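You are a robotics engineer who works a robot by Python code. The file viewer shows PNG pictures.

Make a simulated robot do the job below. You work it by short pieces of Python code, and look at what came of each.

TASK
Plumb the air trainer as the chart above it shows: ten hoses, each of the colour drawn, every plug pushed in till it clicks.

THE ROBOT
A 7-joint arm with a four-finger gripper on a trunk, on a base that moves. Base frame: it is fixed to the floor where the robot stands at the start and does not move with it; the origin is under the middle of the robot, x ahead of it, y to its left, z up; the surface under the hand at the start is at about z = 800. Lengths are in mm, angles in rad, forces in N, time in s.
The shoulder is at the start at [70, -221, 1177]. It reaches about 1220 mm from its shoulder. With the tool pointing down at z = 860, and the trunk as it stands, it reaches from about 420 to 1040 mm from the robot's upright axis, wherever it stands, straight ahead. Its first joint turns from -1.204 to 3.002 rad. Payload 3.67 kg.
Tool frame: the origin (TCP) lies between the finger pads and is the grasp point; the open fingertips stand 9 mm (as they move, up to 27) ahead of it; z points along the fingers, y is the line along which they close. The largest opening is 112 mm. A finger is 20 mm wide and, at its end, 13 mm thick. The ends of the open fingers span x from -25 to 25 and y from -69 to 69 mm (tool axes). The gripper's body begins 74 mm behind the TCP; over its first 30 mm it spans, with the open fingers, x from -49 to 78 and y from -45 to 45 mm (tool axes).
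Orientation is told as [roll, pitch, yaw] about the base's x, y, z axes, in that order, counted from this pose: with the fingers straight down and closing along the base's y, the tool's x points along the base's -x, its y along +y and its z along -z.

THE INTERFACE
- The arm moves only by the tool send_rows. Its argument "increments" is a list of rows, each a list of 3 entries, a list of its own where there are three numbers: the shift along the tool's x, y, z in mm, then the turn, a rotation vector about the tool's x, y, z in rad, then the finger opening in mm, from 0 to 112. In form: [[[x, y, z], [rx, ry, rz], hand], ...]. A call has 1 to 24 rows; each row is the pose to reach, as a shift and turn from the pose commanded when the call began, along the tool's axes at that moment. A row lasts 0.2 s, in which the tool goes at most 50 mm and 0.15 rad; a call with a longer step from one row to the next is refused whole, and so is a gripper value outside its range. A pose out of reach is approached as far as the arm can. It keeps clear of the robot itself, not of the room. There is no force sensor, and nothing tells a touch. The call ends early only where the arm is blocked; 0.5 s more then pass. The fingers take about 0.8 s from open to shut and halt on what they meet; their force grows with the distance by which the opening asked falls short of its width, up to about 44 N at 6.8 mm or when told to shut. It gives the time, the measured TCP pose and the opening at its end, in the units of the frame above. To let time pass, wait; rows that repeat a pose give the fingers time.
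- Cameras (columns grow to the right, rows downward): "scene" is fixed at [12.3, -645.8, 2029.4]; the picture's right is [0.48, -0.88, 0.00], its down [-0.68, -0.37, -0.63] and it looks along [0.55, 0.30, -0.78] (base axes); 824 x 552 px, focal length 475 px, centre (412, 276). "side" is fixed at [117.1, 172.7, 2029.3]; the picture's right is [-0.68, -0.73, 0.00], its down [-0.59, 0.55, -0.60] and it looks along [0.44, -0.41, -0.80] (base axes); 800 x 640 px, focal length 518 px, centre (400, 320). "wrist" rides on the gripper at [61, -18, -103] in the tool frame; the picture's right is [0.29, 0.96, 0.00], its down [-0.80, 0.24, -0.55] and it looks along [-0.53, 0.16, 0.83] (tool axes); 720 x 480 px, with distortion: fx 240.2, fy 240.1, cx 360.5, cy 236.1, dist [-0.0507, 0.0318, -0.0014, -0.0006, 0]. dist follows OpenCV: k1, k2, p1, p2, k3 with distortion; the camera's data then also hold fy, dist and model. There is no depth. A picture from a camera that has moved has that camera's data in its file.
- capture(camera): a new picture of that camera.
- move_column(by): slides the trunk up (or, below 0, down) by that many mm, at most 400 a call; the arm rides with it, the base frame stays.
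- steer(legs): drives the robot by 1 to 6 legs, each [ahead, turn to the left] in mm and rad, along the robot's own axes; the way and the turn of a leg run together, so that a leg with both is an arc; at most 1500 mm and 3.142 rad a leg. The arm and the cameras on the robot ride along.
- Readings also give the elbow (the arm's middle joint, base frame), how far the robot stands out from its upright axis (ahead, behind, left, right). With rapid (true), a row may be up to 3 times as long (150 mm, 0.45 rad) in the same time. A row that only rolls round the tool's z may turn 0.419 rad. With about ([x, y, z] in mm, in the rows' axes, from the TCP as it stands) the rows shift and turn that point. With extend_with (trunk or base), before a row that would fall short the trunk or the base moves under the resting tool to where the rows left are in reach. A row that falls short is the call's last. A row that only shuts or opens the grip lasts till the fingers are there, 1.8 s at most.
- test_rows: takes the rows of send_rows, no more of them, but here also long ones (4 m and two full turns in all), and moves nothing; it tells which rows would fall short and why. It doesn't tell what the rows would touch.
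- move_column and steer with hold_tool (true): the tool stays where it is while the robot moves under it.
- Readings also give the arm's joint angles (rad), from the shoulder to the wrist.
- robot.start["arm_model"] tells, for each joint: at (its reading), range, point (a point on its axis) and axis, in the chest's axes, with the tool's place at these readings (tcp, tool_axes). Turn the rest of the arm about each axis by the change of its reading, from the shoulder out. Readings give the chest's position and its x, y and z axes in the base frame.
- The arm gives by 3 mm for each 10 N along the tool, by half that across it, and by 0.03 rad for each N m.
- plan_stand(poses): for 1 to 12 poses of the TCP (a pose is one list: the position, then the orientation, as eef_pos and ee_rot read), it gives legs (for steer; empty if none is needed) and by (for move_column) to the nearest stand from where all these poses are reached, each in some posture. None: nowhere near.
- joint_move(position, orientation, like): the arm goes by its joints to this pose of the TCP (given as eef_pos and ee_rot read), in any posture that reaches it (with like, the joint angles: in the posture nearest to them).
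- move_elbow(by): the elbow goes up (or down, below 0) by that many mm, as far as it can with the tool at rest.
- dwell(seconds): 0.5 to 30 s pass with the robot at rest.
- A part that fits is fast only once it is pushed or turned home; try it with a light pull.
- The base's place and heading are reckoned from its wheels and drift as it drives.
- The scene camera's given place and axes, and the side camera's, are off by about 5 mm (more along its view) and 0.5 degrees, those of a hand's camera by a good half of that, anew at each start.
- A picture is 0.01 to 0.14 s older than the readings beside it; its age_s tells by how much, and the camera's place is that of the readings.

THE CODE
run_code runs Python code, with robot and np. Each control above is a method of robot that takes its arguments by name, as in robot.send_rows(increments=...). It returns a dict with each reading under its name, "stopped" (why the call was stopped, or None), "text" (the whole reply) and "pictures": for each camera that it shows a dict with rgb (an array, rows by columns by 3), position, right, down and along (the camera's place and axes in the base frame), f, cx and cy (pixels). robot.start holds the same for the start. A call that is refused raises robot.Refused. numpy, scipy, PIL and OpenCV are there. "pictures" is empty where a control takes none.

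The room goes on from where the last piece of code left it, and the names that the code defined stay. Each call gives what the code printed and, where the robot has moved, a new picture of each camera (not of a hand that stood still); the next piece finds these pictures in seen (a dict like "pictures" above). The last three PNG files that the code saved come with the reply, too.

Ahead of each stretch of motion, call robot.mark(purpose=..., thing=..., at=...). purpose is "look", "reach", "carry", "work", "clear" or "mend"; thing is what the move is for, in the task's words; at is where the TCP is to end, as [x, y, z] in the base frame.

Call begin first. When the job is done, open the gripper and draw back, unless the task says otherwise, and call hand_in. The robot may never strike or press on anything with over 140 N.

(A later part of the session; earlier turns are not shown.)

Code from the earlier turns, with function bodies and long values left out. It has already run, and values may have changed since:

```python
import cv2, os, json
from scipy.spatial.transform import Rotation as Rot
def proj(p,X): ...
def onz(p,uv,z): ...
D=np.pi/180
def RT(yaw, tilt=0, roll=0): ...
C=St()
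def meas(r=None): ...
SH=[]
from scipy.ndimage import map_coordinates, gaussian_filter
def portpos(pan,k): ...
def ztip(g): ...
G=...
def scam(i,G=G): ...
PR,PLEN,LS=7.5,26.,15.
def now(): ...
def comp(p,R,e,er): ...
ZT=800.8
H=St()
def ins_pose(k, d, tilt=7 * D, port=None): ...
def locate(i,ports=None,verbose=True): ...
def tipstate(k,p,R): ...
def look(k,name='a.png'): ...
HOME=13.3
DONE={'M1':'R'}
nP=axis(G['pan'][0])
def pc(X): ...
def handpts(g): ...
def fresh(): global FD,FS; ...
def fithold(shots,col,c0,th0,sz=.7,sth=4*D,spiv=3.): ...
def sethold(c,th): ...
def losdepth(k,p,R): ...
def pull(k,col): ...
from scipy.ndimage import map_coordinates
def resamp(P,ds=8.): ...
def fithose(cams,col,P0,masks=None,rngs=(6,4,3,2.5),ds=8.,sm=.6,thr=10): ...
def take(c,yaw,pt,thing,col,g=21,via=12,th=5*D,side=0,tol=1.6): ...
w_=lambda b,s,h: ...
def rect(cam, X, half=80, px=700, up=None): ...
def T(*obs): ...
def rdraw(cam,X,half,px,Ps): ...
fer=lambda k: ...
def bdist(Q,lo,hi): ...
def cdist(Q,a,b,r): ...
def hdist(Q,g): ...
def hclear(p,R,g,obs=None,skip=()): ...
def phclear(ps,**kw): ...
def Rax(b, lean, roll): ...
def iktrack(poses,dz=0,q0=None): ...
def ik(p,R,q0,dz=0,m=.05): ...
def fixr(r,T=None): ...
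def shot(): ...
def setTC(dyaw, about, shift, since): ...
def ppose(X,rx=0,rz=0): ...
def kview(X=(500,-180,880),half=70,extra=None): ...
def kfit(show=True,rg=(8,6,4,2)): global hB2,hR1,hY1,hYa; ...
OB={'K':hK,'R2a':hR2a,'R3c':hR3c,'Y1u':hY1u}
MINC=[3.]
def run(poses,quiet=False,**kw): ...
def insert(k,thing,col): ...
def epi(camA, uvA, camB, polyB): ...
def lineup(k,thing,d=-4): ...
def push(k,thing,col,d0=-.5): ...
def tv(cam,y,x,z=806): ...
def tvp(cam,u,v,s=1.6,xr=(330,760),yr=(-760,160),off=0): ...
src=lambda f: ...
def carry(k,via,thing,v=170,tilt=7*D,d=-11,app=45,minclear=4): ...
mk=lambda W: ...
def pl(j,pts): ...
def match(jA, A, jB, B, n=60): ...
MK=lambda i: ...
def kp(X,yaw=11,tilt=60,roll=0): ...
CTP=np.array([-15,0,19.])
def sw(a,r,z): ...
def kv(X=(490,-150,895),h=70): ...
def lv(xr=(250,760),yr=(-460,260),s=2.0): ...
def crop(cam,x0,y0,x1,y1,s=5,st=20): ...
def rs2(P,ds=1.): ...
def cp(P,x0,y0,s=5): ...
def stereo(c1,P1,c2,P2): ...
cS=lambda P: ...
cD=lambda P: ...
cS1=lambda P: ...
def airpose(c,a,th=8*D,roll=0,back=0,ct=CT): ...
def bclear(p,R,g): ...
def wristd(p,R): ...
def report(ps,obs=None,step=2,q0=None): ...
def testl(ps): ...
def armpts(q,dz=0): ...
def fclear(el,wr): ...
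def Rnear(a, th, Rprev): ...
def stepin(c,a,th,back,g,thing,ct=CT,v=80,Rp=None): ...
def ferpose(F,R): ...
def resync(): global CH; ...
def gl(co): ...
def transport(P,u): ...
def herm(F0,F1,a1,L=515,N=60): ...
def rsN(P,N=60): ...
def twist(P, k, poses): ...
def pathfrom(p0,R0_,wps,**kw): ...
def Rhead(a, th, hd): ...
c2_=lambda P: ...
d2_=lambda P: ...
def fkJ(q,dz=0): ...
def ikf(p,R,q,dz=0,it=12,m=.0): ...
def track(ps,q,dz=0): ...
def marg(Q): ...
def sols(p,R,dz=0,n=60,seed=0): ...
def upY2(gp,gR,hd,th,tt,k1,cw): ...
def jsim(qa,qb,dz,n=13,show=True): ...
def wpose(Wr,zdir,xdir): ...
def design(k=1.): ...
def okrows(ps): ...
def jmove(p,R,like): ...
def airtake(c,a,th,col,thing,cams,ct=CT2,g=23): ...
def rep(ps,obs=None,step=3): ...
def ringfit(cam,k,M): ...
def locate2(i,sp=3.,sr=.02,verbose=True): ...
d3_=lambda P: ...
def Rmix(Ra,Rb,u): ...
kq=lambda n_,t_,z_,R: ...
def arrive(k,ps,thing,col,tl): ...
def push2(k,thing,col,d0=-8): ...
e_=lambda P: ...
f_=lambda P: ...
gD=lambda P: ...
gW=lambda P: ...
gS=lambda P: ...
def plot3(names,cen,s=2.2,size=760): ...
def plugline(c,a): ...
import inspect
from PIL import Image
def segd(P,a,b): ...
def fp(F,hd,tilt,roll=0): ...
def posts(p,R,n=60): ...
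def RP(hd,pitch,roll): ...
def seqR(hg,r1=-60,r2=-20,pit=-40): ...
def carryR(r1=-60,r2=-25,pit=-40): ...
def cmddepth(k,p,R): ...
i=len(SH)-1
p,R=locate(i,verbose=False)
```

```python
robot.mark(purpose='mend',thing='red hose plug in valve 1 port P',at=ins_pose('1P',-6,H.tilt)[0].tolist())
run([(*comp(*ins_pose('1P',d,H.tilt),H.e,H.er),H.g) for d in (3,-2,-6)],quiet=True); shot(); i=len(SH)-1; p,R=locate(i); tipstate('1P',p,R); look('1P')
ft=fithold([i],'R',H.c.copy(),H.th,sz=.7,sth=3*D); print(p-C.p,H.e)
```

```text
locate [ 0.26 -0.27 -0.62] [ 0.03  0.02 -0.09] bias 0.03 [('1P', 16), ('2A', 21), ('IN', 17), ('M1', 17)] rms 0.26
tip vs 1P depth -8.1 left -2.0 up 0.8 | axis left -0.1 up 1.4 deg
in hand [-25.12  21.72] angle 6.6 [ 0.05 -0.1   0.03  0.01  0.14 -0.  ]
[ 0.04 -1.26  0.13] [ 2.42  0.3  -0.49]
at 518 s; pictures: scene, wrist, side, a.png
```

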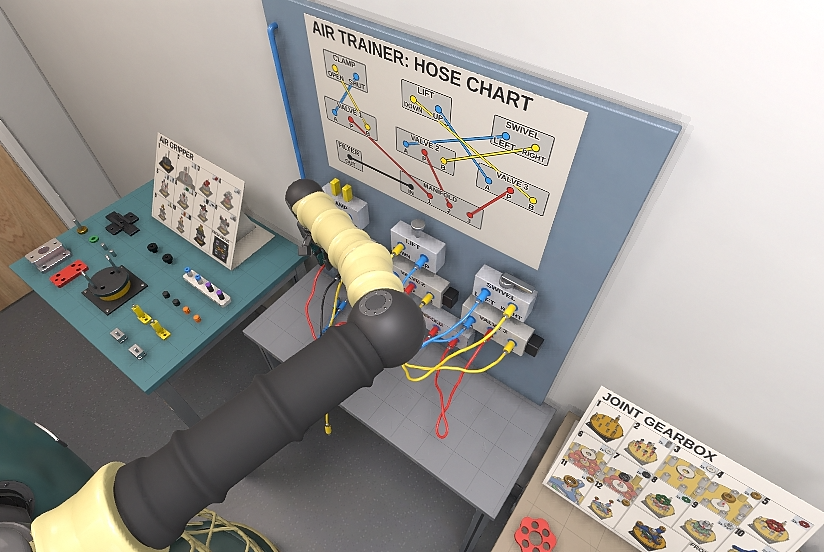

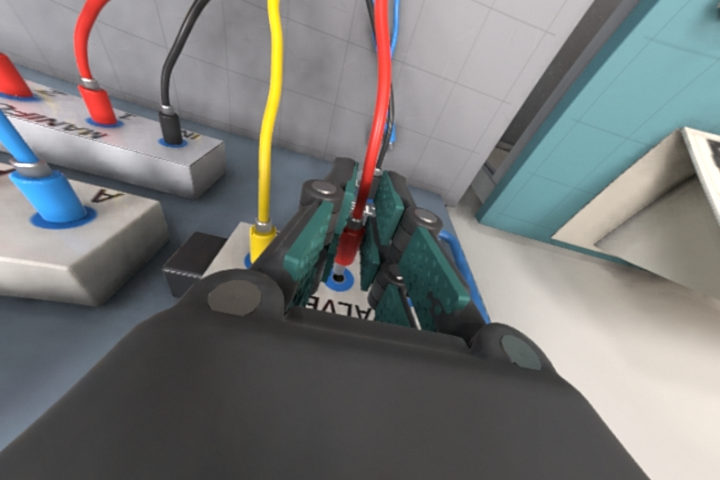

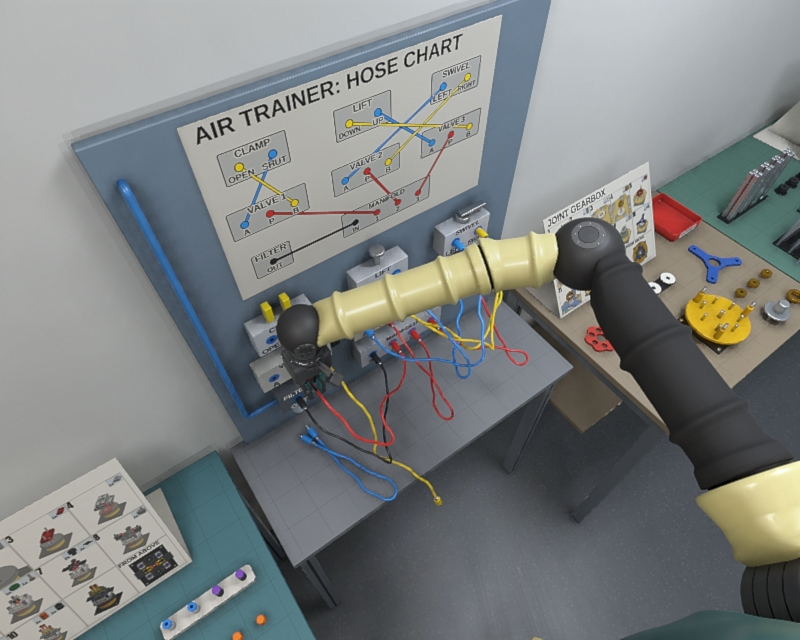

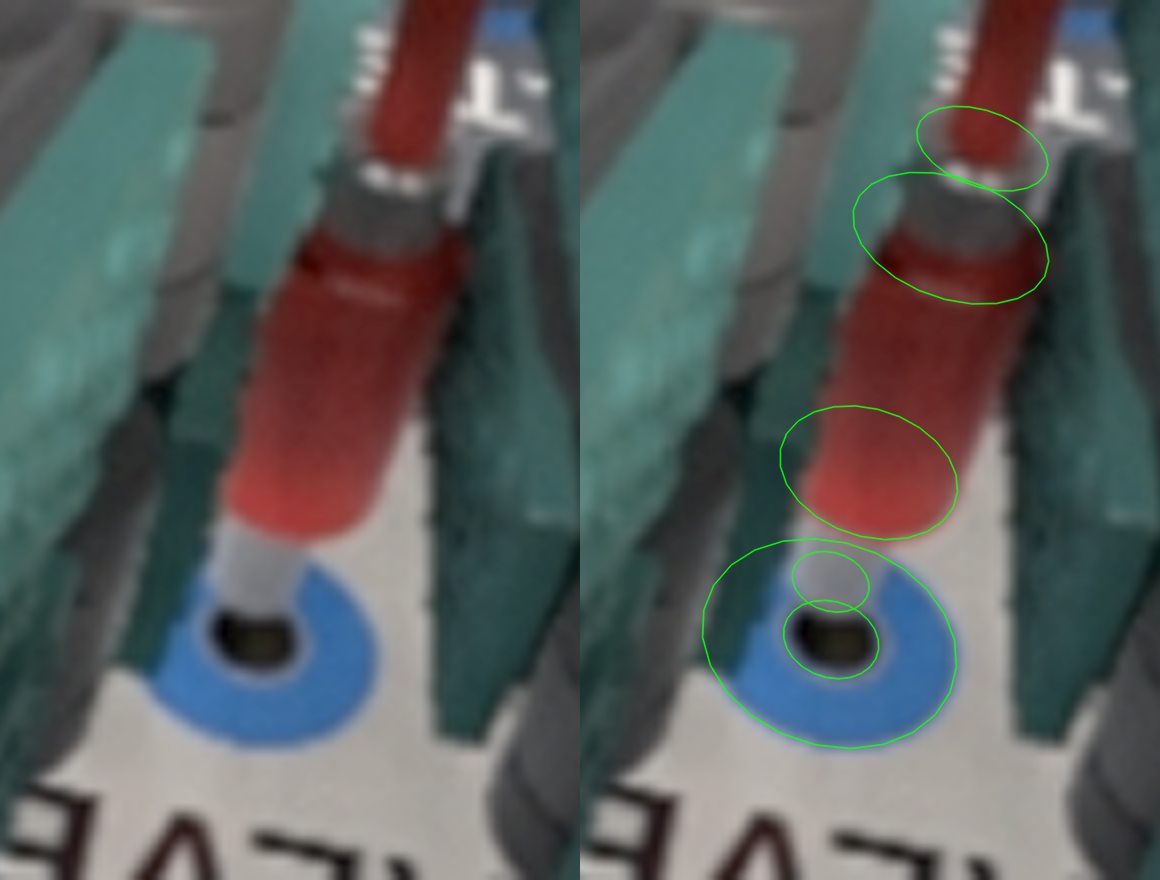

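```python
sethold(*ft); H.tilt=7.7*D
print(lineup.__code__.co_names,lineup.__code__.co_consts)
robot.mark(purpose='mend',thing='red hose plug in valve 1 port P',at=ins_pose('1P',-2.5,H.tilt)[0].tolist())
run([(*comp(*ins_pose('1P',d,H.tilt),H.e,H.er),H.g) for d in (-4,-2.5)],quiet=True); shot(); i=len(SH)-1; p,R=locate(i); tipstate('1P',p,R); look('1P'); print(p-C.p,H.e)
```

```text
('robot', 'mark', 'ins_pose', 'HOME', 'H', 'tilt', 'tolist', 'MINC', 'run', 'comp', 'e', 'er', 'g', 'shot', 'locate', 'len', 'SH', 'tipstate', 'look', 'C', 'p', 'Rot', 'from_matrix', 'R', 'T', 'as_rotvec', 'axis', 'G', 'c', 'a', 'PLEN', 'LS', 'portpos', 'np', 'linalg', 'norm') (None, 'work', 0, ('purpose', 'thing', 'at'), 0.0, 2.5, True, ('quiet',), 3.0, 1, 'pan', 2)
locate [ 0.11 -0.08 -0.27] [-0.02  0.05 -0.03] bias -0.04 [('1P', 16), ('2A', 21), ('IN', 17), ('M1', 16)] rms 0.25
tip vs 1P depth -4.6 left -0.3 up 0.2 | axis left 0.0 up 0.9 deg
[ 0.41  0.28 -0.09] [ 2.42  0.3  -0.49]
at 519 s; pictures: scene, wrist, side, a.png
```

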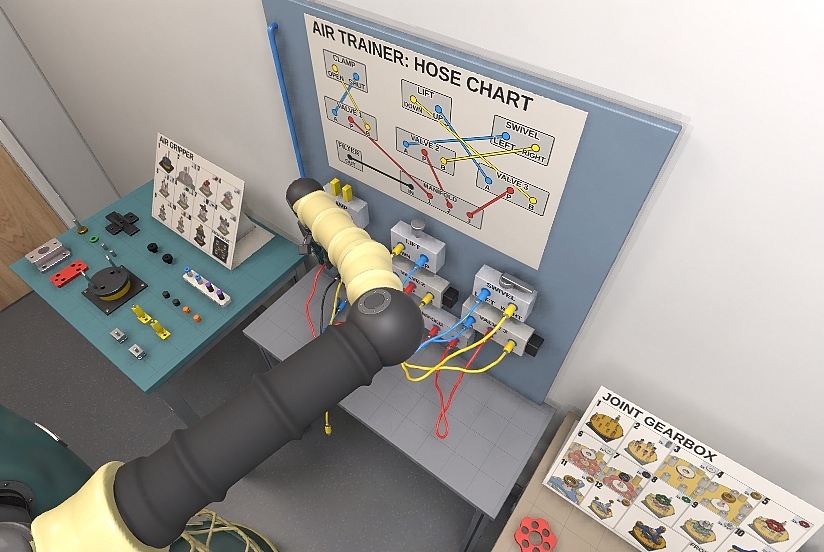

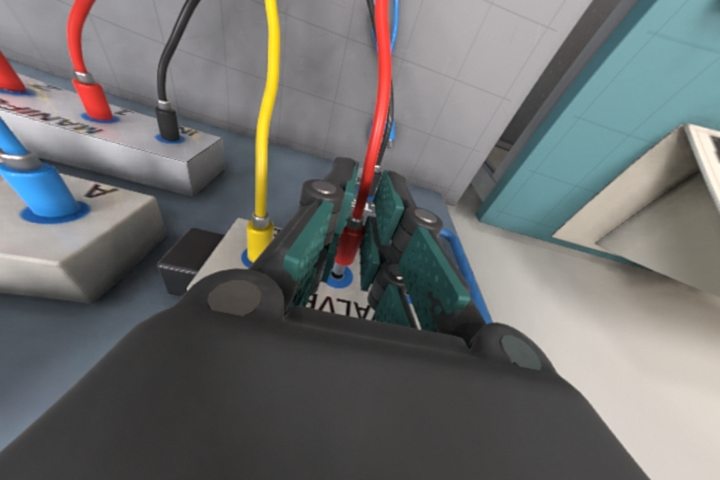

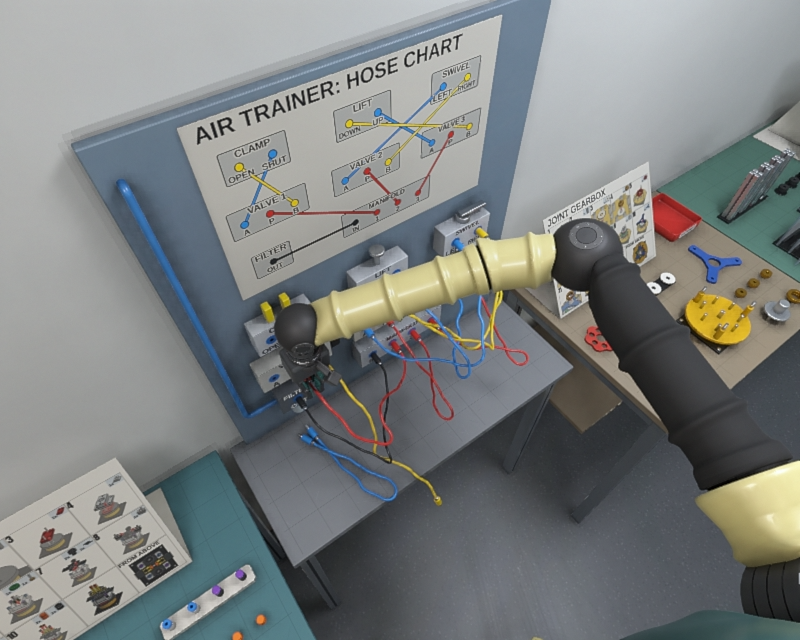

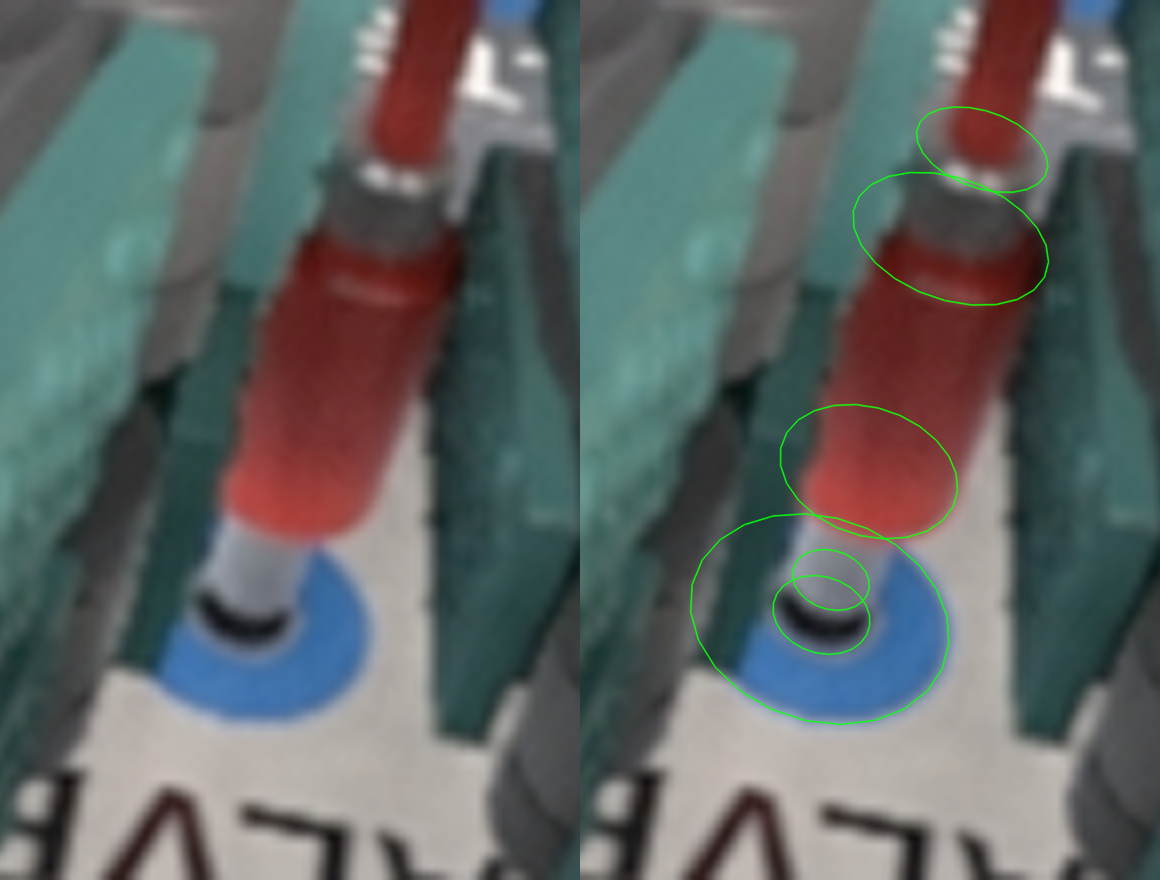

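```python
H.e=p-C.p; H.er=Rot.from_matrix(R@C.R.T).as_rotvec()
robot.mark(purpose='work',thing='red hose plug in valve 1 port P',at=ins_pose('1P',HOME,H.tilt)[0].tolist())
MINC[0]=0.
try: run([(*comp(*ins_pose('1P',d,H.tilt),H.e,H.er),H.g) for d in(-.5,3,8,13,16.5,19)],quiet=True)
finally: MINC[0]=3.
shot(); i=len(SH)-1; p,R=locate(i,verbose=False); tipstate('1P',p,R); print('los',losdepth('1P',p,R)); look('1P')
print(fithold([i],'R',H.c.copy(),H.th,sz=.7,sth=3*D), cmddepth('1P',C.p,C.R), cmddepth('1P',*now()))
```

```text
tip vs 1P depth 13.3 left 0.1 up -0.0 | axis left -0.0 up 0.7 deg
los 13.234127097532648
in hand [-25.31  21.48] angle 5.0 [ 0.07  0.09 -0.1  -0.1  -0.55 -0.06]
(array([-25.31,   0.  ,  21.48]), np.float64(0.0868925153551339)) 18.71211724405902 14.273454553707028
at 520 s; pictures: scene, wrist, side, a.png
```

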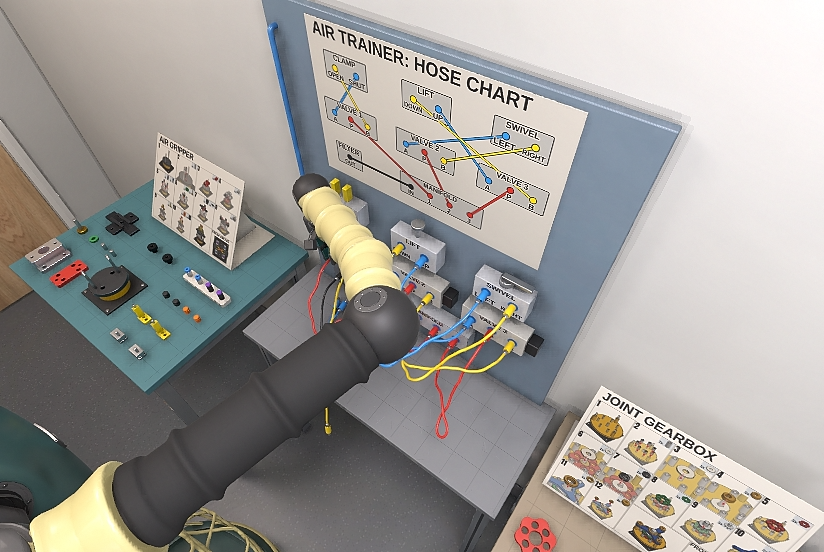

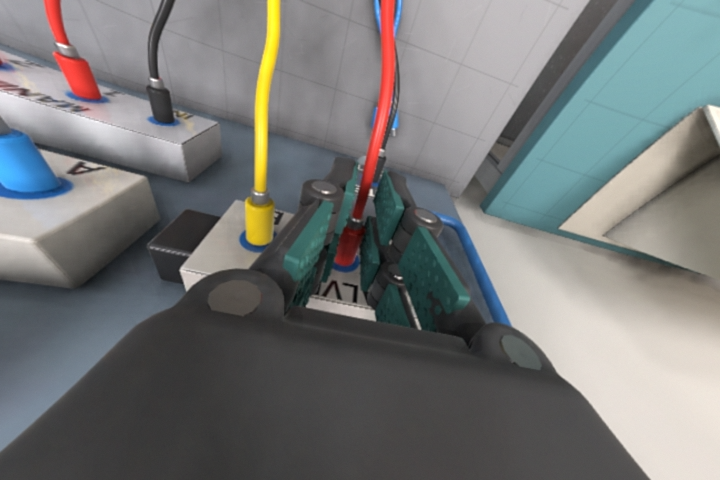

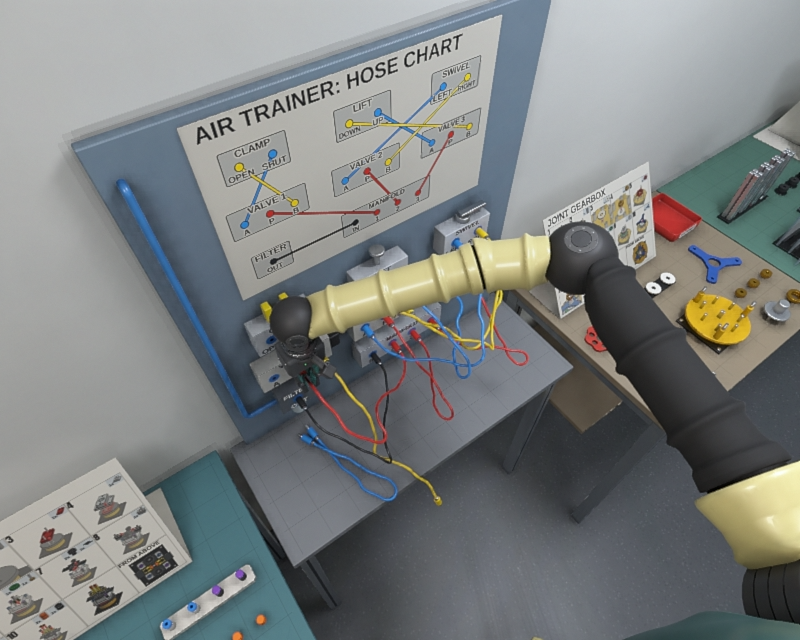

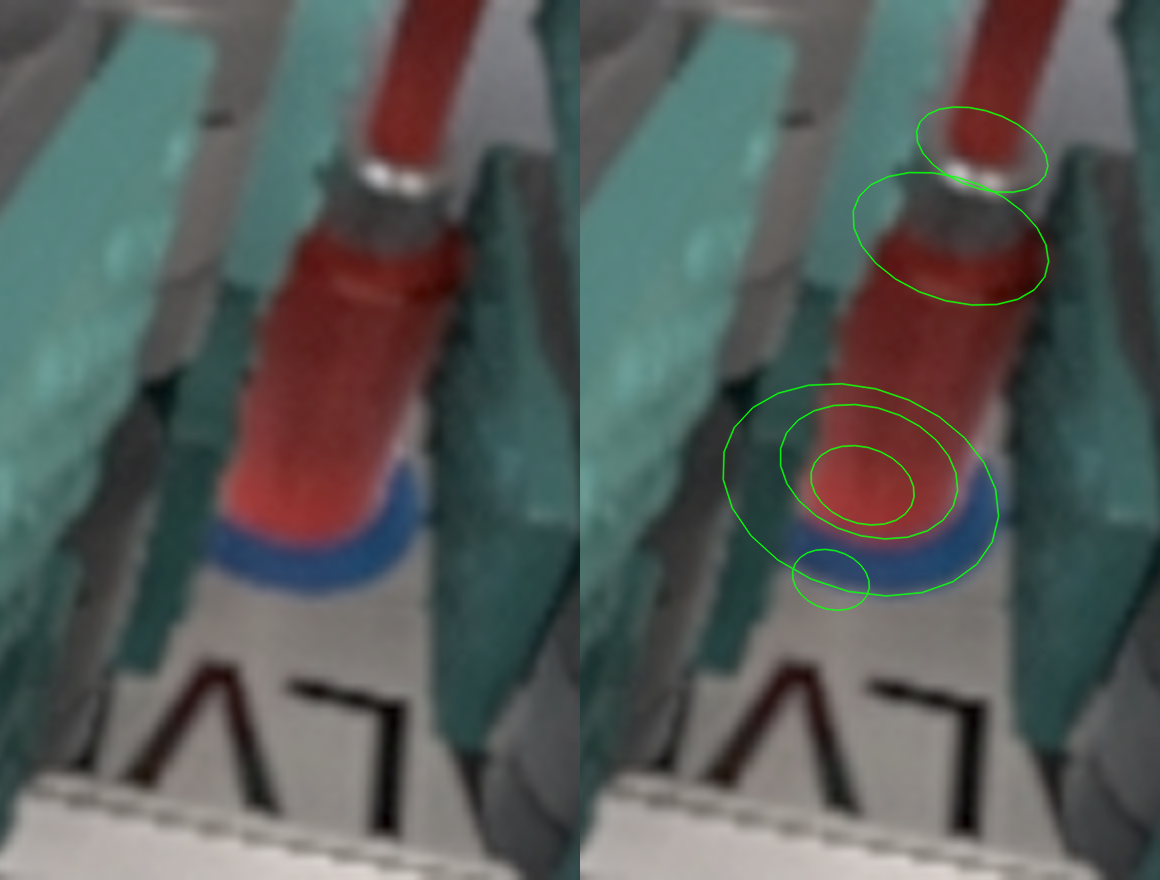

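```python
run([(*comp(*ins_pose('1P',d,H.tilt),H.e,H.er),H.g) for d in(13,8.7)],quiet=True)
shot(); i=len(SH)-1; p,R=locate(i,verbose=False); tipstate('1P',p,R); print('los',losdepth('1P',p,R)); look('1P')
print(cmddepth('1P',C.p,C.R), cmddepth('1P',*now()))
fresh()
Image.fromarray(crop(FD,280,330,500,580,s=4)).save('b.png')
```

```text
tip vs 1P depth 13.0 left 0.3 up 0.0 | axis left -0.0 up 1.6 deg
los 13.060287754182472
8.412117244058997 14.046493916591285
at 521 s; pictures: scene, wrist, side, a.png, b.png
```

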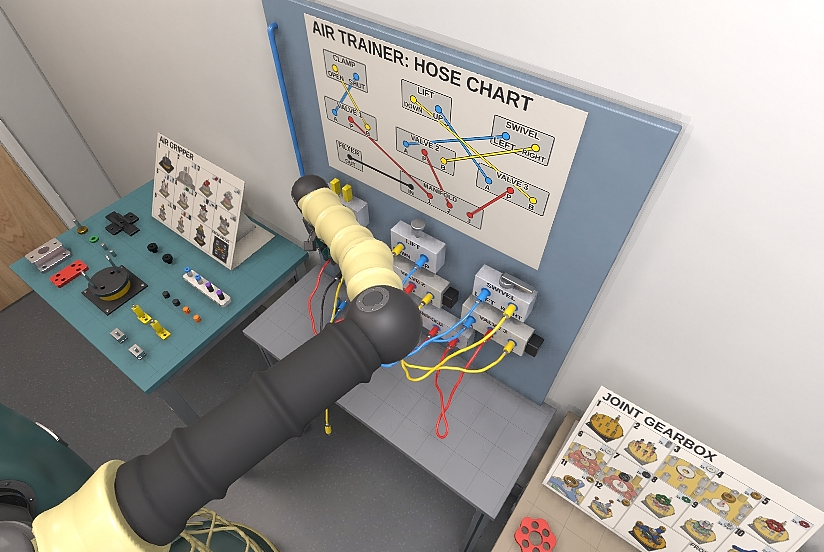

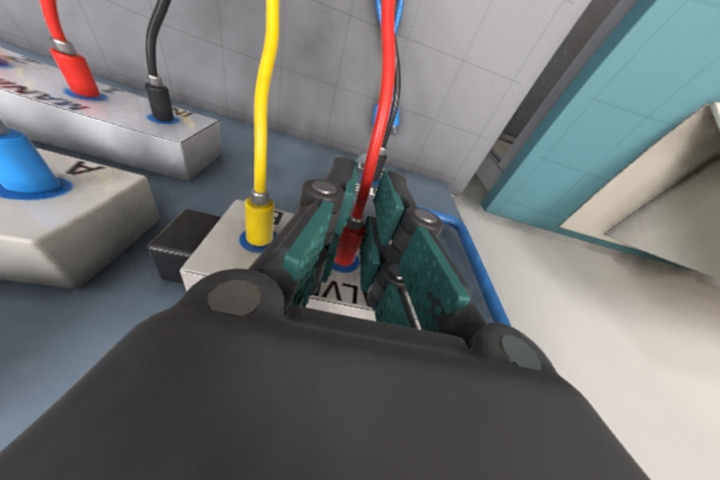

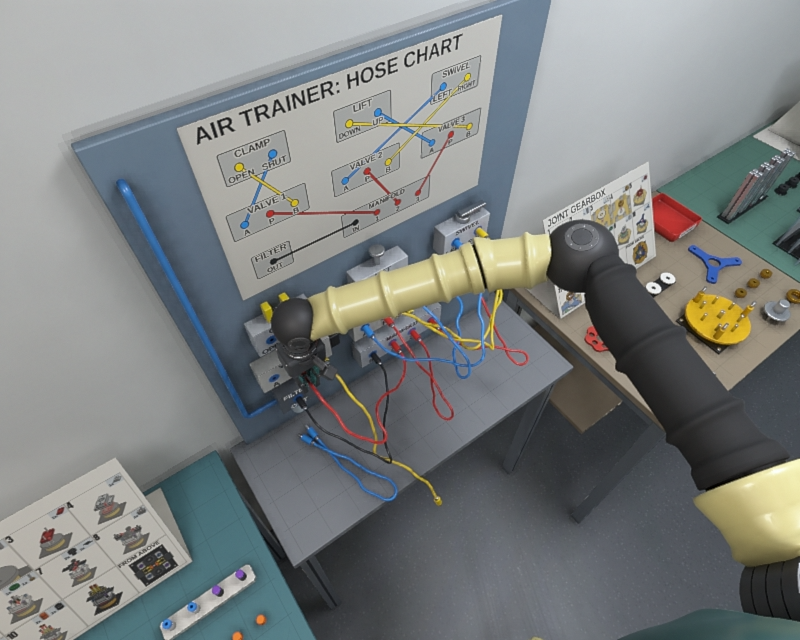

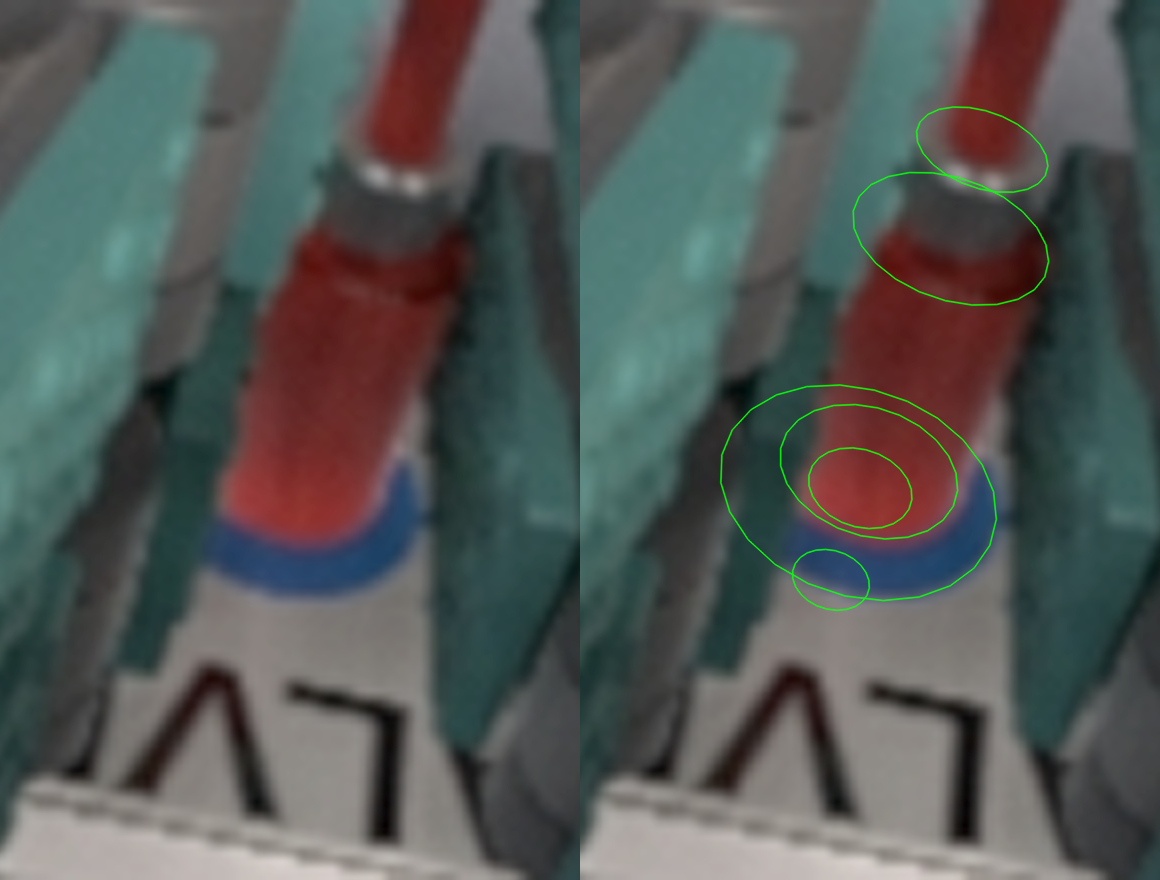

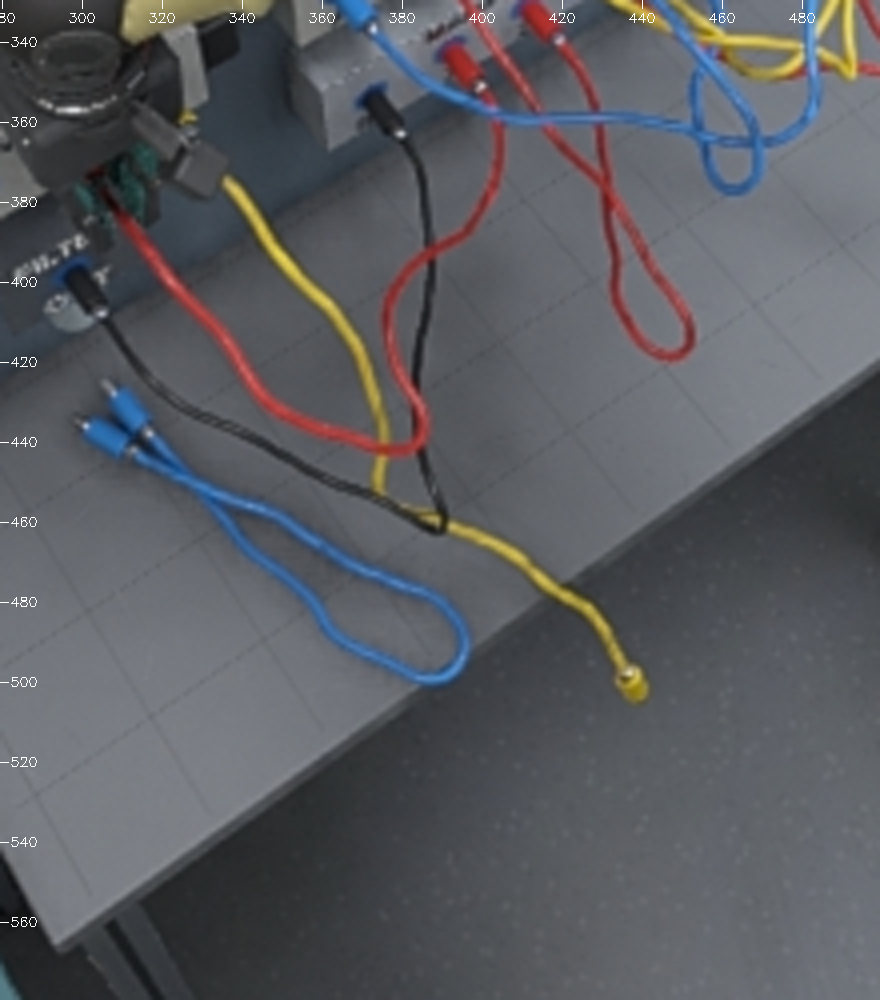

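```python
def gapm(i,k,col):
    cam=scam(i); s=SH[i]; pm,Rm=meas(s['last']); P=portpos(G['pan'],k); img=cam['rgb'].astype(float)
    # profile along the image of the line from the plug's top to the collar's upper rim
    u0=proj(cam,P+[0,0,7.7]-nP*9); u1=proj(cam,P+[0,0,19.]); d=(u1-u0)/np.linalg.norm(u1-u0); n=np.array([-d[1],d[0]])
    c=np.array([346.5,258.]); d=np.array([-.27,.963]); n=np.array([.963,.27])
    o=np.arange(-6,22,.1); pr=np.mean([np.stack([map_coordinates(img[:,:,ch],[(c+np.outer(o,d)+n*w)[:,1],(c+np.outer(o,d)+n*w)[:,0]],order=3) for ch in range(3)],1) for w in(-1.5,-.75,0,.75,1.5)],0)
    return o,pr
pairs=[('M1',9,10),('IN',19,20),('OUT',25,26),('1B',34,35),('M2',49,50),('M3',56,57),('2P',94,95),('3P',101,102),('3B',123,124),('2B',133,134),('3A',149,150),('DOWN',160,161),('LEFT',185,186),('UP',194,195),('1P',209,210),('1P',len(SH)-2,len(SH)-1)]
tiles=[]
for k,i,j in pairs:
    t=np.vstack([cv2.resize(SH[m]['pic']['rgb'][240:282,326:368],None,fx=5,fy=5,interpolation=cv2.INTER_CUBIC) for m in(i,j)]); cv2.putText(t,k,(3,15),0,.5,(255,255,255),1); tiles.append(t)
Image.fromarray(np.vstack([np.hstack(tiles[:8]),np.hstack(tiles[8:])])).save('a.png')
for k,i,j in pairs:
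    out=[]
    for m in (i,j):
        o,pr=gapm(m,k,None); g=np.linalg.norm(np.gradient(gaussian_filter(pr,(4,0)),axis=0),axis=1)
        pk=[a for a in range(1,len(g)-1) if g[a]>g[a-1] and g[a]>=g[a+1] and g[a]>.25*g.max()]
        out.append([round(float(o[a]),1) for a in pk])
    print(k,out)
```

```text
M1 [[4.2, 10.3, 20.6], [4.3, 11.2, 21.0]]
IN [[5.4, 11.4], [5.5, 12.3]]
OUT [[4.8, 12.3, 21.3], [4.8, 12.7, 21.3]]
1B [[-0.4, 6.5], [-0.5, 6.8]]
M2 [[5.1, 11.5, 21.4], [5.1, 12.7]]
M3 [[5.6, 12.2], [5.7, 12.5]]
2P [[4.2, 10.2, 20.1], [4.1, 11.2, 21.1]]
3P [[4.5, 10.9], [4.7, 11.4]]
3B [[4.1, 11.1], [4.1, 11.5]]
2B [[5.8, 11.9], [5.7, 12.4]]
3A [[5.7, 12.5], [5.7, 12.7]]
DOWN [[2.4, 7.3, 13.4], [2.8, 7.3, 13.7]]
LEFT [[5.9, 12.6], [5.9, 12.9]]
UP [[5.1, 12.3], [5.2, 12.5]]
1P [[7.9, 13.9], [7.9, 15.0]]
1P [[7.9, 14.2], [7.9, 14.8]]
at 521 s; pictures: a.png
```

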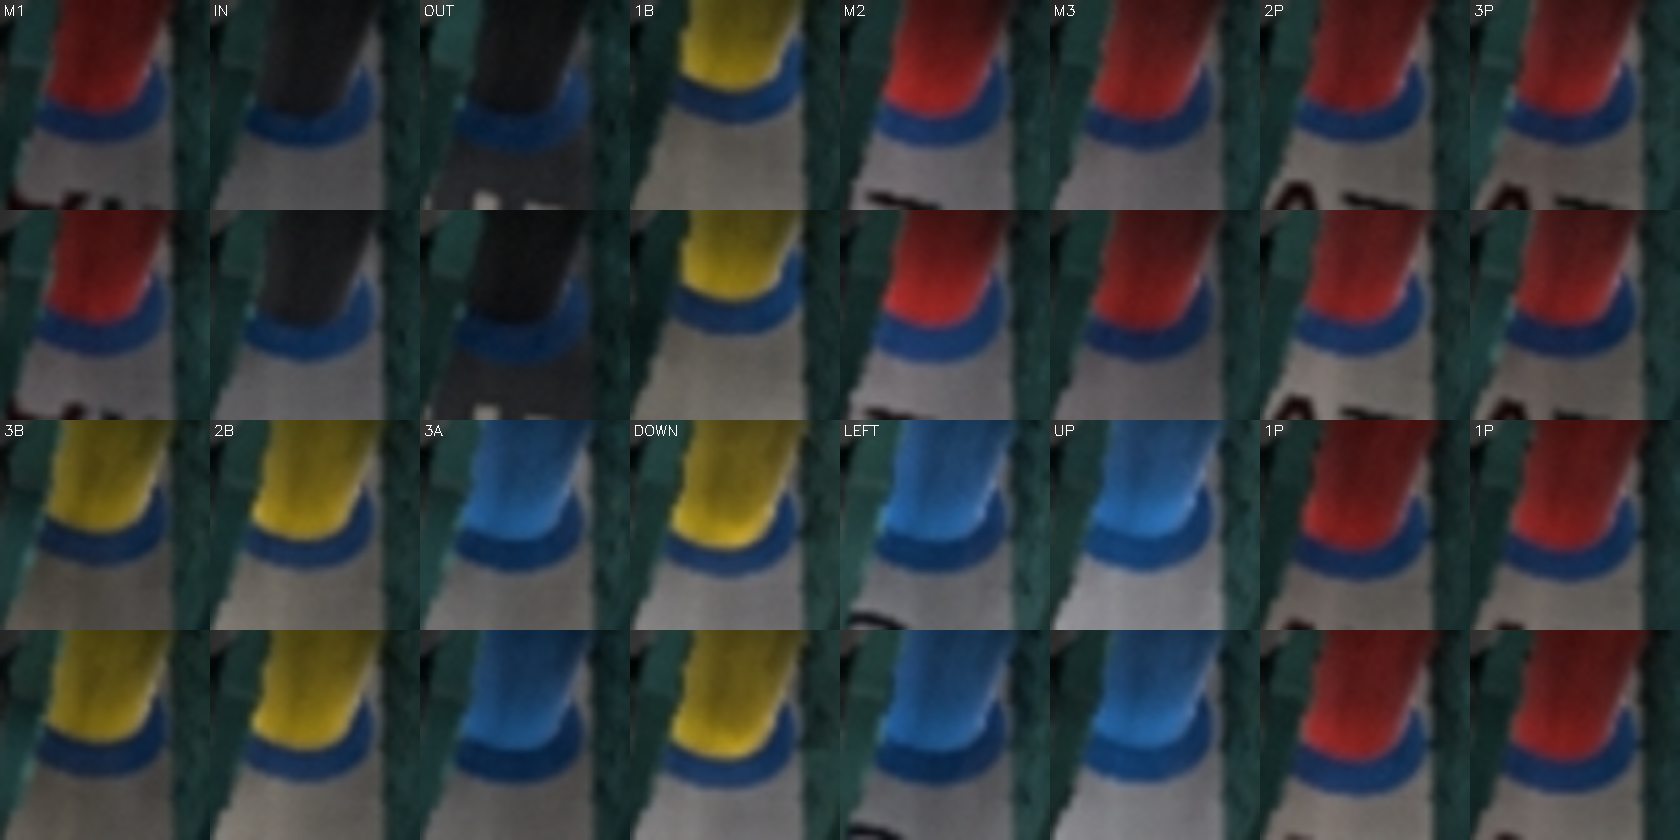

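```python
DONE['1P']='R'; H.home=13.3
Image.fromarray(crop(FS,270,230,400,450,s=5)).save('a.png')
print(CTP)
```

```text
[-15.   0.  19.]
at 521 s; pictures: a.png
```

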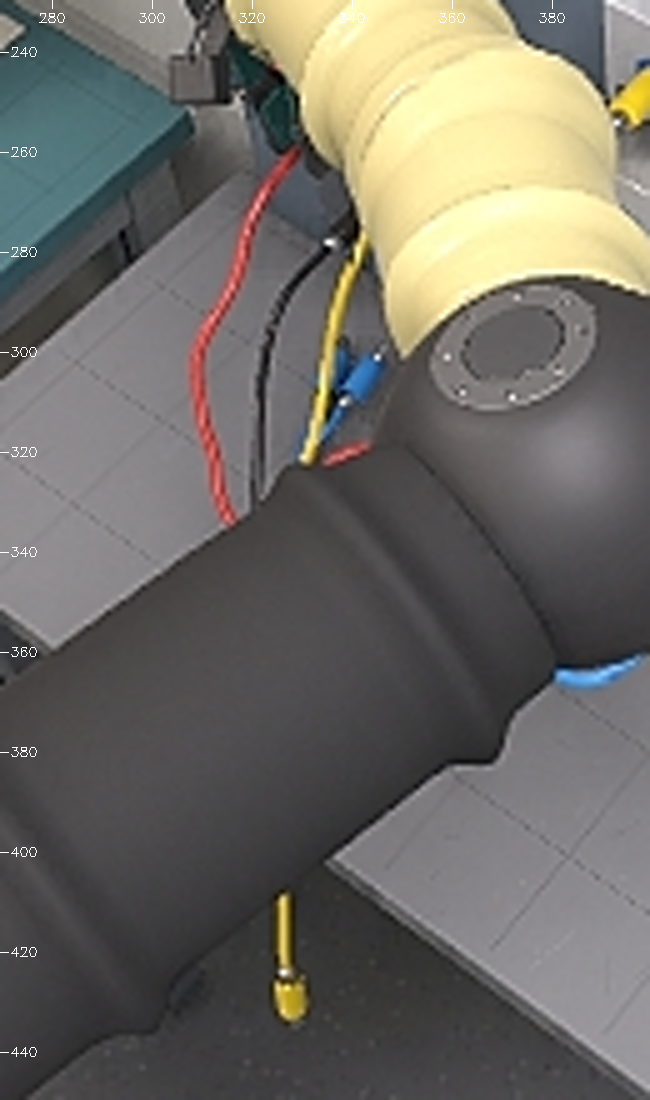

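```python
def lift(cam,uv,zs): return np.array([onz(cam,u,z) for u,z in zip(uv,zs)])
uv=cp([(125,222),(180,290),(235,350),(275,405),(330,432),(390,451),(420,440),(418,410),(395,360),(390,305),(415,262),(468,232),(495,185),(498,130),(480,88)],280,330,4)
P0=np.vstack([fer('1P'),lift(FD,uv,[1072,1055,1025,1000,978,965,962,965,975,975,960,945,942,945,949])])
print(np.round(proj(FS,P0)))
OB['R1']=fithose([FS,FD],'R',P0,rngs=(14,10,6,4,3))
uv=cp([(190,130),(228,182),(275,255),(330,308),(368,370),(385,440),(378,488),(410,510),(470,535),(520,558),(545,585),(592,610),(612,645),(625,672)],280,330,4)
P0=lift(FD,uv,[1073,1058,1020,975,930,890,858,840,822,812,805,785,735,695]); print(np.round(proj(FS,P0)))
OB['Y1']=fithose([FS,FD],'Y',P0,rngs=(14,10,6,4,3))
for k in ['Y1','R1']: print(k, np.round(pc(resamp(OB[k],30.))).astype(int).tolist())
uv=cp([(150,435),(185,470),(215,500),(245,550),(300,588),(330,635),(375,660),(420,680),(455,672),(466,640),(450,605),(420,588),(370,572),(320,545),(275,512),(230,500),(190,485),(133,453)],280,330,4)
P0=lift(FD,uv,[808,806,804,804,804,804,804,804,804,804,804,804,804,804,806,809,809,808]); OB['B1']=P0=resamp(P0,8.)
print(np.round(pc(resamp(P0,20.))).astype(int).tolist(),np.linalg.norm(np.diff(P0,axis=0),axis=1).sum())
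plot3(['K','R1','Y1','B1'],(-170,170,900),s=1.6,size=760)
```

```text
[[335. 253.]
 [329. 259.]
 [320. 274.]
 [317. 291.]
 [312. 304.]
 [314. 318.]
 [315. 331.]
 [319. 336.]
 [325. 333.]
 [333. 324.]
 [345. 320.]
 [360. 323.]
 [374. 333.]
 [388. 335.]
 [401. 331.]
 [410. 324.]]
hose R N 66 seen [32, 64] len 521
[[352. 262.]
 [346. 273.]
 [341. 291.]
 [342. 310.]
 [339. 327.]
 [333. 340.]
 [328. 346.]
 [328. 355.]
 [329. 370.]
 [328. 382.]
 [324. 389.]
 [324. 403.]
 [326. 415.]
 [328. 424.]]
hose Y N 68 seen [20, 63] len 535
Y1 [[-43, 174, 1096], [-62, 172, 1073], [-83, 168, 1053], [-106, 165, 1034], [-122, 157, 1011], [-129, 148, 983], [-137, 143, 955], [-153, 143, 930], [-170, 148, 907], [-180, 158, 881], [-188, 159, 853], [-203, 143, 833], [-222, 125, 819], [-244, 109, 808], [-268, 98, 794], [-287, 85, 776], [-301, 77, 751], [-311, 73, 723], [-317, 66, 695]]
R1 [[-39, 234, 1091], [-63, 229, 1074], [-92, 226, 1063], [-118, 220, 1048], [-142, 215, 1031], [-168, 211, 1014], [-185, 195, 995], [-200, 176, 977], [-212, 151, 967], [-187, 137, 973], [-158, 131, 980], [-135, 112, 980], [-123, 85, 971], [-117, 58, 958], [-106, 32, 948], [-88, 7, 943], [-64, -12, 939], [-36, -23, 935]]
[[-51, 248, 808], [-71, 244, 807], [-90, 240, 805], [-110, 236, 804], [-130, 238, 804], [-150, 238, 804], [-169, 230, 804], [-188, 223, 804], [-208, 224, 804], [-227, 222, 804], [-245, 213, 804], [-263, 204, 804], [-278, 191, 804], [-281, 172, 804], [-266, 158, 804], [-247, 156, 804], [-228, 165, 804], [-212, 177, 804], [-196, 188, 804], [-178, 197, 804], [-158, 203, 804], [-140, 210, 806], [-124, 223, 808], [-109, 236, 809], [-92, 246, 809], [-73, 255, 808], [-55, 263, 808]] 523.3156427211551
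at 521 s; pictures: a.png
```

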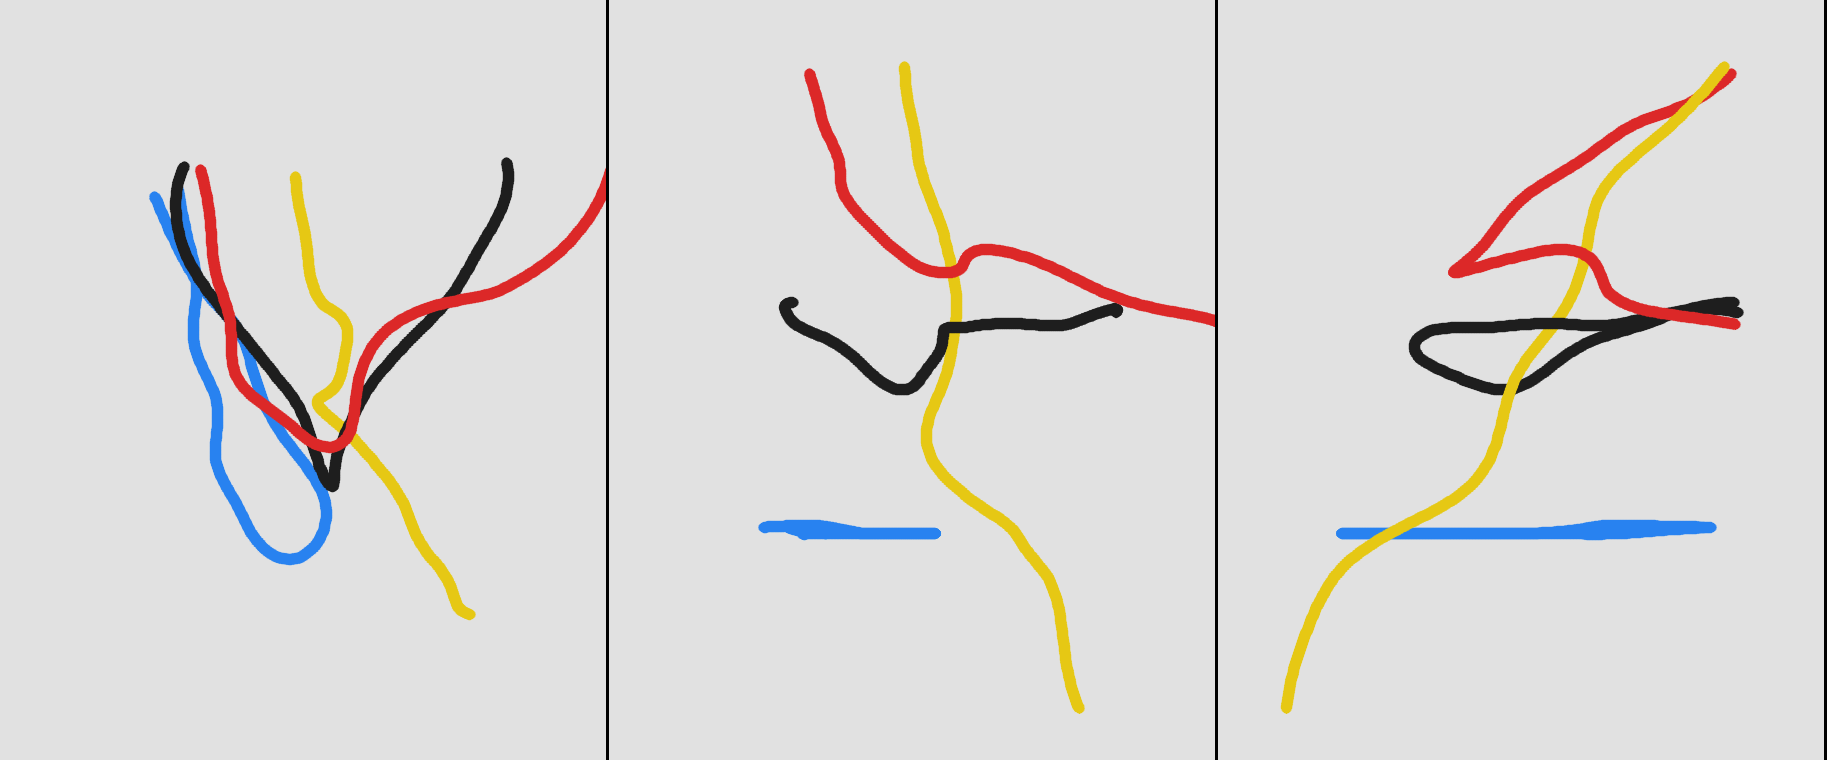

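```python
PB=resamp(OB['B1'],10.)[::-1]  # from the left plug along the upper leg
obs={k:OB[k] for k in('K','R1','Y1')}
def pinchpose(X,hd,tilt,roll=0,g=14):
    R=RT(hd*D,tilt*D,roll*D); zt=ztip(6)
    e=np.array([25. if tilt>0 else -25.,0,zt])   # lowest edge of the fingertips
    return np.array([X[0],X[1],ZT+.6])-R@e,R
for s in list(range(6,24,2))+list(range(28,44,2)):
    X=PB[s]; T=(PB[s-1]-PB[s+1]) if s<26 else (PB[s+1]-PB[s-1]); h0=np.arctan2(T[1],T[0])/D; best=[]
    for dh in (-30,-15,0,15):
        for rev in (0,1):
            for tilt in (10,20,30,40,50,60,70):
                p,R=pinchpose(X,h0+dh+180*rev,-tilt if rev else tilt)
                camz=(p+R@np.array([68,-21,-113.]))[2]-19-ZT; bz=bclear(p+[0,0,0],R,16)
                Pp,rr,nn=handpts(16); low=min(((p+Pp@R.T)[:,2]-rr-ZT)[[n not in('tip','finger','knuckle') for n in nn]])
                c=hclear(p,R,16,obs=obs); best.append((min(c[0],low),c,round(low),dh,rev,tilt))
    best.sort(key=lambda b:-b[0]); b0=[b for b in best if abs(b[3])<=15]
    print(s*10,np.round(pc(X)[0]),round(h0),best[0][1:],'|',b0[0][1:],'|',[b for b in b0 if b[4]==0][0][1:])
```

```text
60 [-109.  236.  809.] 28 ((7.7, 'body', 'K'), 22, -30, 1, 70) | ((-4.0, 'body', 'Y1'), 22, -15, 1, 70) | ((-4.0, 'body', 'Y1'), -11, -15, 0, 70)
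80 [-124.  223.  808.] 36 ((5.1, 'body', 'K'), 22, -30, 1, 70) | ((-7.3, 'body', 'Y1'), 22, -15, 1, 70) | ((-11.2, 'bulge', 'K'), -11, -15, 0, 70)
100 [-140.  210.  806.] 23 ((7.9, 'prox', 'Y1'), 22, -30, 1, 70) | ((-5.5, 'prox', 'Y1'), 22, -15, 1, 70) | ((-11.3, 'body', 'K'), 14, -15, 0, 60)
120 [-158.  203.  804.] 9 ((13.5, 'knuckle', 'Y1'), 22, -30, 1, 70) | ((7.6, 'knuckle', 'Y1'), 22, -15, 1, 70) | ((2.9, 'body', 'K'), 14, -15, 0, 60)
140 [-178.  197.  804.] 13 ((10.9, 'knuckle', 'Y1'), 22, -30, 1, 70) | ((2.2, 'knuckle', 'Y1'), 22, -15, 1, 70) | ((1.4, 'knuckle', 'Y1'), 14, -15, 0, 60)
160 [-196.  188.  804.] 23 ((6.5, 'tip', 'Y1'), 22, -15, 1, 70) | ((6.5, 'tip', 'Y1'), 22, -15, 1, 70) | ((3.8, 'knuckle', 'Y1'), 14, -15, 0, 60)
180 [-212.  177.  804.] 30 ((3.4, 'tip', 'Y1'), 22, -15, 1, 70) | ((3.4, 'tip', 'Y1'), 22, -15, 1, 70) | ((2.6, 'tip', 'Y1'), 14, -15, 0, 60)
200 [-228.  165.  804.] 26 ((7.9, 'tip', 'Y1'), 22, -30, 1, 70) | ((6.8, 'tip', 'Y1'), 22, -15, 1, 70) | ((4.8, 'tip', 'Y1'), 14, 0, 0, 60)
220 [-247.  156.  804.] 4 ((19.5, 'tip', 'Y1'), 22, -30, 1, 70) | ((16.3, 'tip', 'Y1'), 22, -15, 1, 70) | ((12.5, 'tip', 'Y1'), 14, -15, 0, 60)
280 [-278.  191.  804.] 51 ((50.1, 'prox', 'K'), 65, -30, 1, 50) | ((48.5, 'prox', 'Y1'), 44, -15, 1, 60) | ((42.4, 'prox', 'K'), 38, -15, 0, 50)
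300 [-263.  204.  804.] 23 ((46.7, 'prox', 'K'), 65, -15, 1, 50) | ((46.7, 'prox', 'K'), 65, -15, 1, 50) | ((38.8, 'prox', 'K'), 38, 0, 0, 50)
320 [-245.  213.  804.] 22 ((46.1, 'tip', 'Y1'), 44, -15, 1, 60) | ((46.1, 'tip', 'Y1'), 44, -15, 1, 60) | ((37.1, 'prox', 'K'), 38, -15, 0, 50)
340 [-227.  222.  804.] 12 ((44.2, 'tip', 'Y1'), 44, -15, 1, 60) | ((44.2, 'tip', 'Y1'), 44, -15, 1, 60) | ((35.4, 'body', 'K'), 38, -15, 0, 50)
360 [-208.  224.  804.] -11 ((40.4, 'tip', 'Y1'), 44, 0, 1, 60) | ((40.4, 'tip', 'Y1'), 44, 0, 1, 60) | ((35.1, 'tip', 'Y1'), 38, -15, 0, 50)
380 [-188.  223.  804.] -1 ((35.5, 'tip', 'Y1'), 44, -30, 1, 60) | ((31.3, 'knuckle', 'Y1'), 44, -15, 1, 60) | ((24.9, 'body', 'K'), 38, -15, 0, 50)
400 [-169.  230.  804.] 17 ((29.1, 'prox', 'K'), 44, -30, 1, 60) | ((25.9, 'body', 'K'), 22, -15, 1, 70) | ((12.8, 'body', 'K'), 14, -15, 0, 60)
420 [-150.  238.  804.] 6 ((33.6, 'prox', 'K'), 44, -30, 1, 60) | ((24.2, 'prox', 'K'), 44, -15, 1, 60) | ((15.6, 'prox', 'K'), 38, -15, 0, 50)
at 521 s; pictures: none, as the robot has not moved
```

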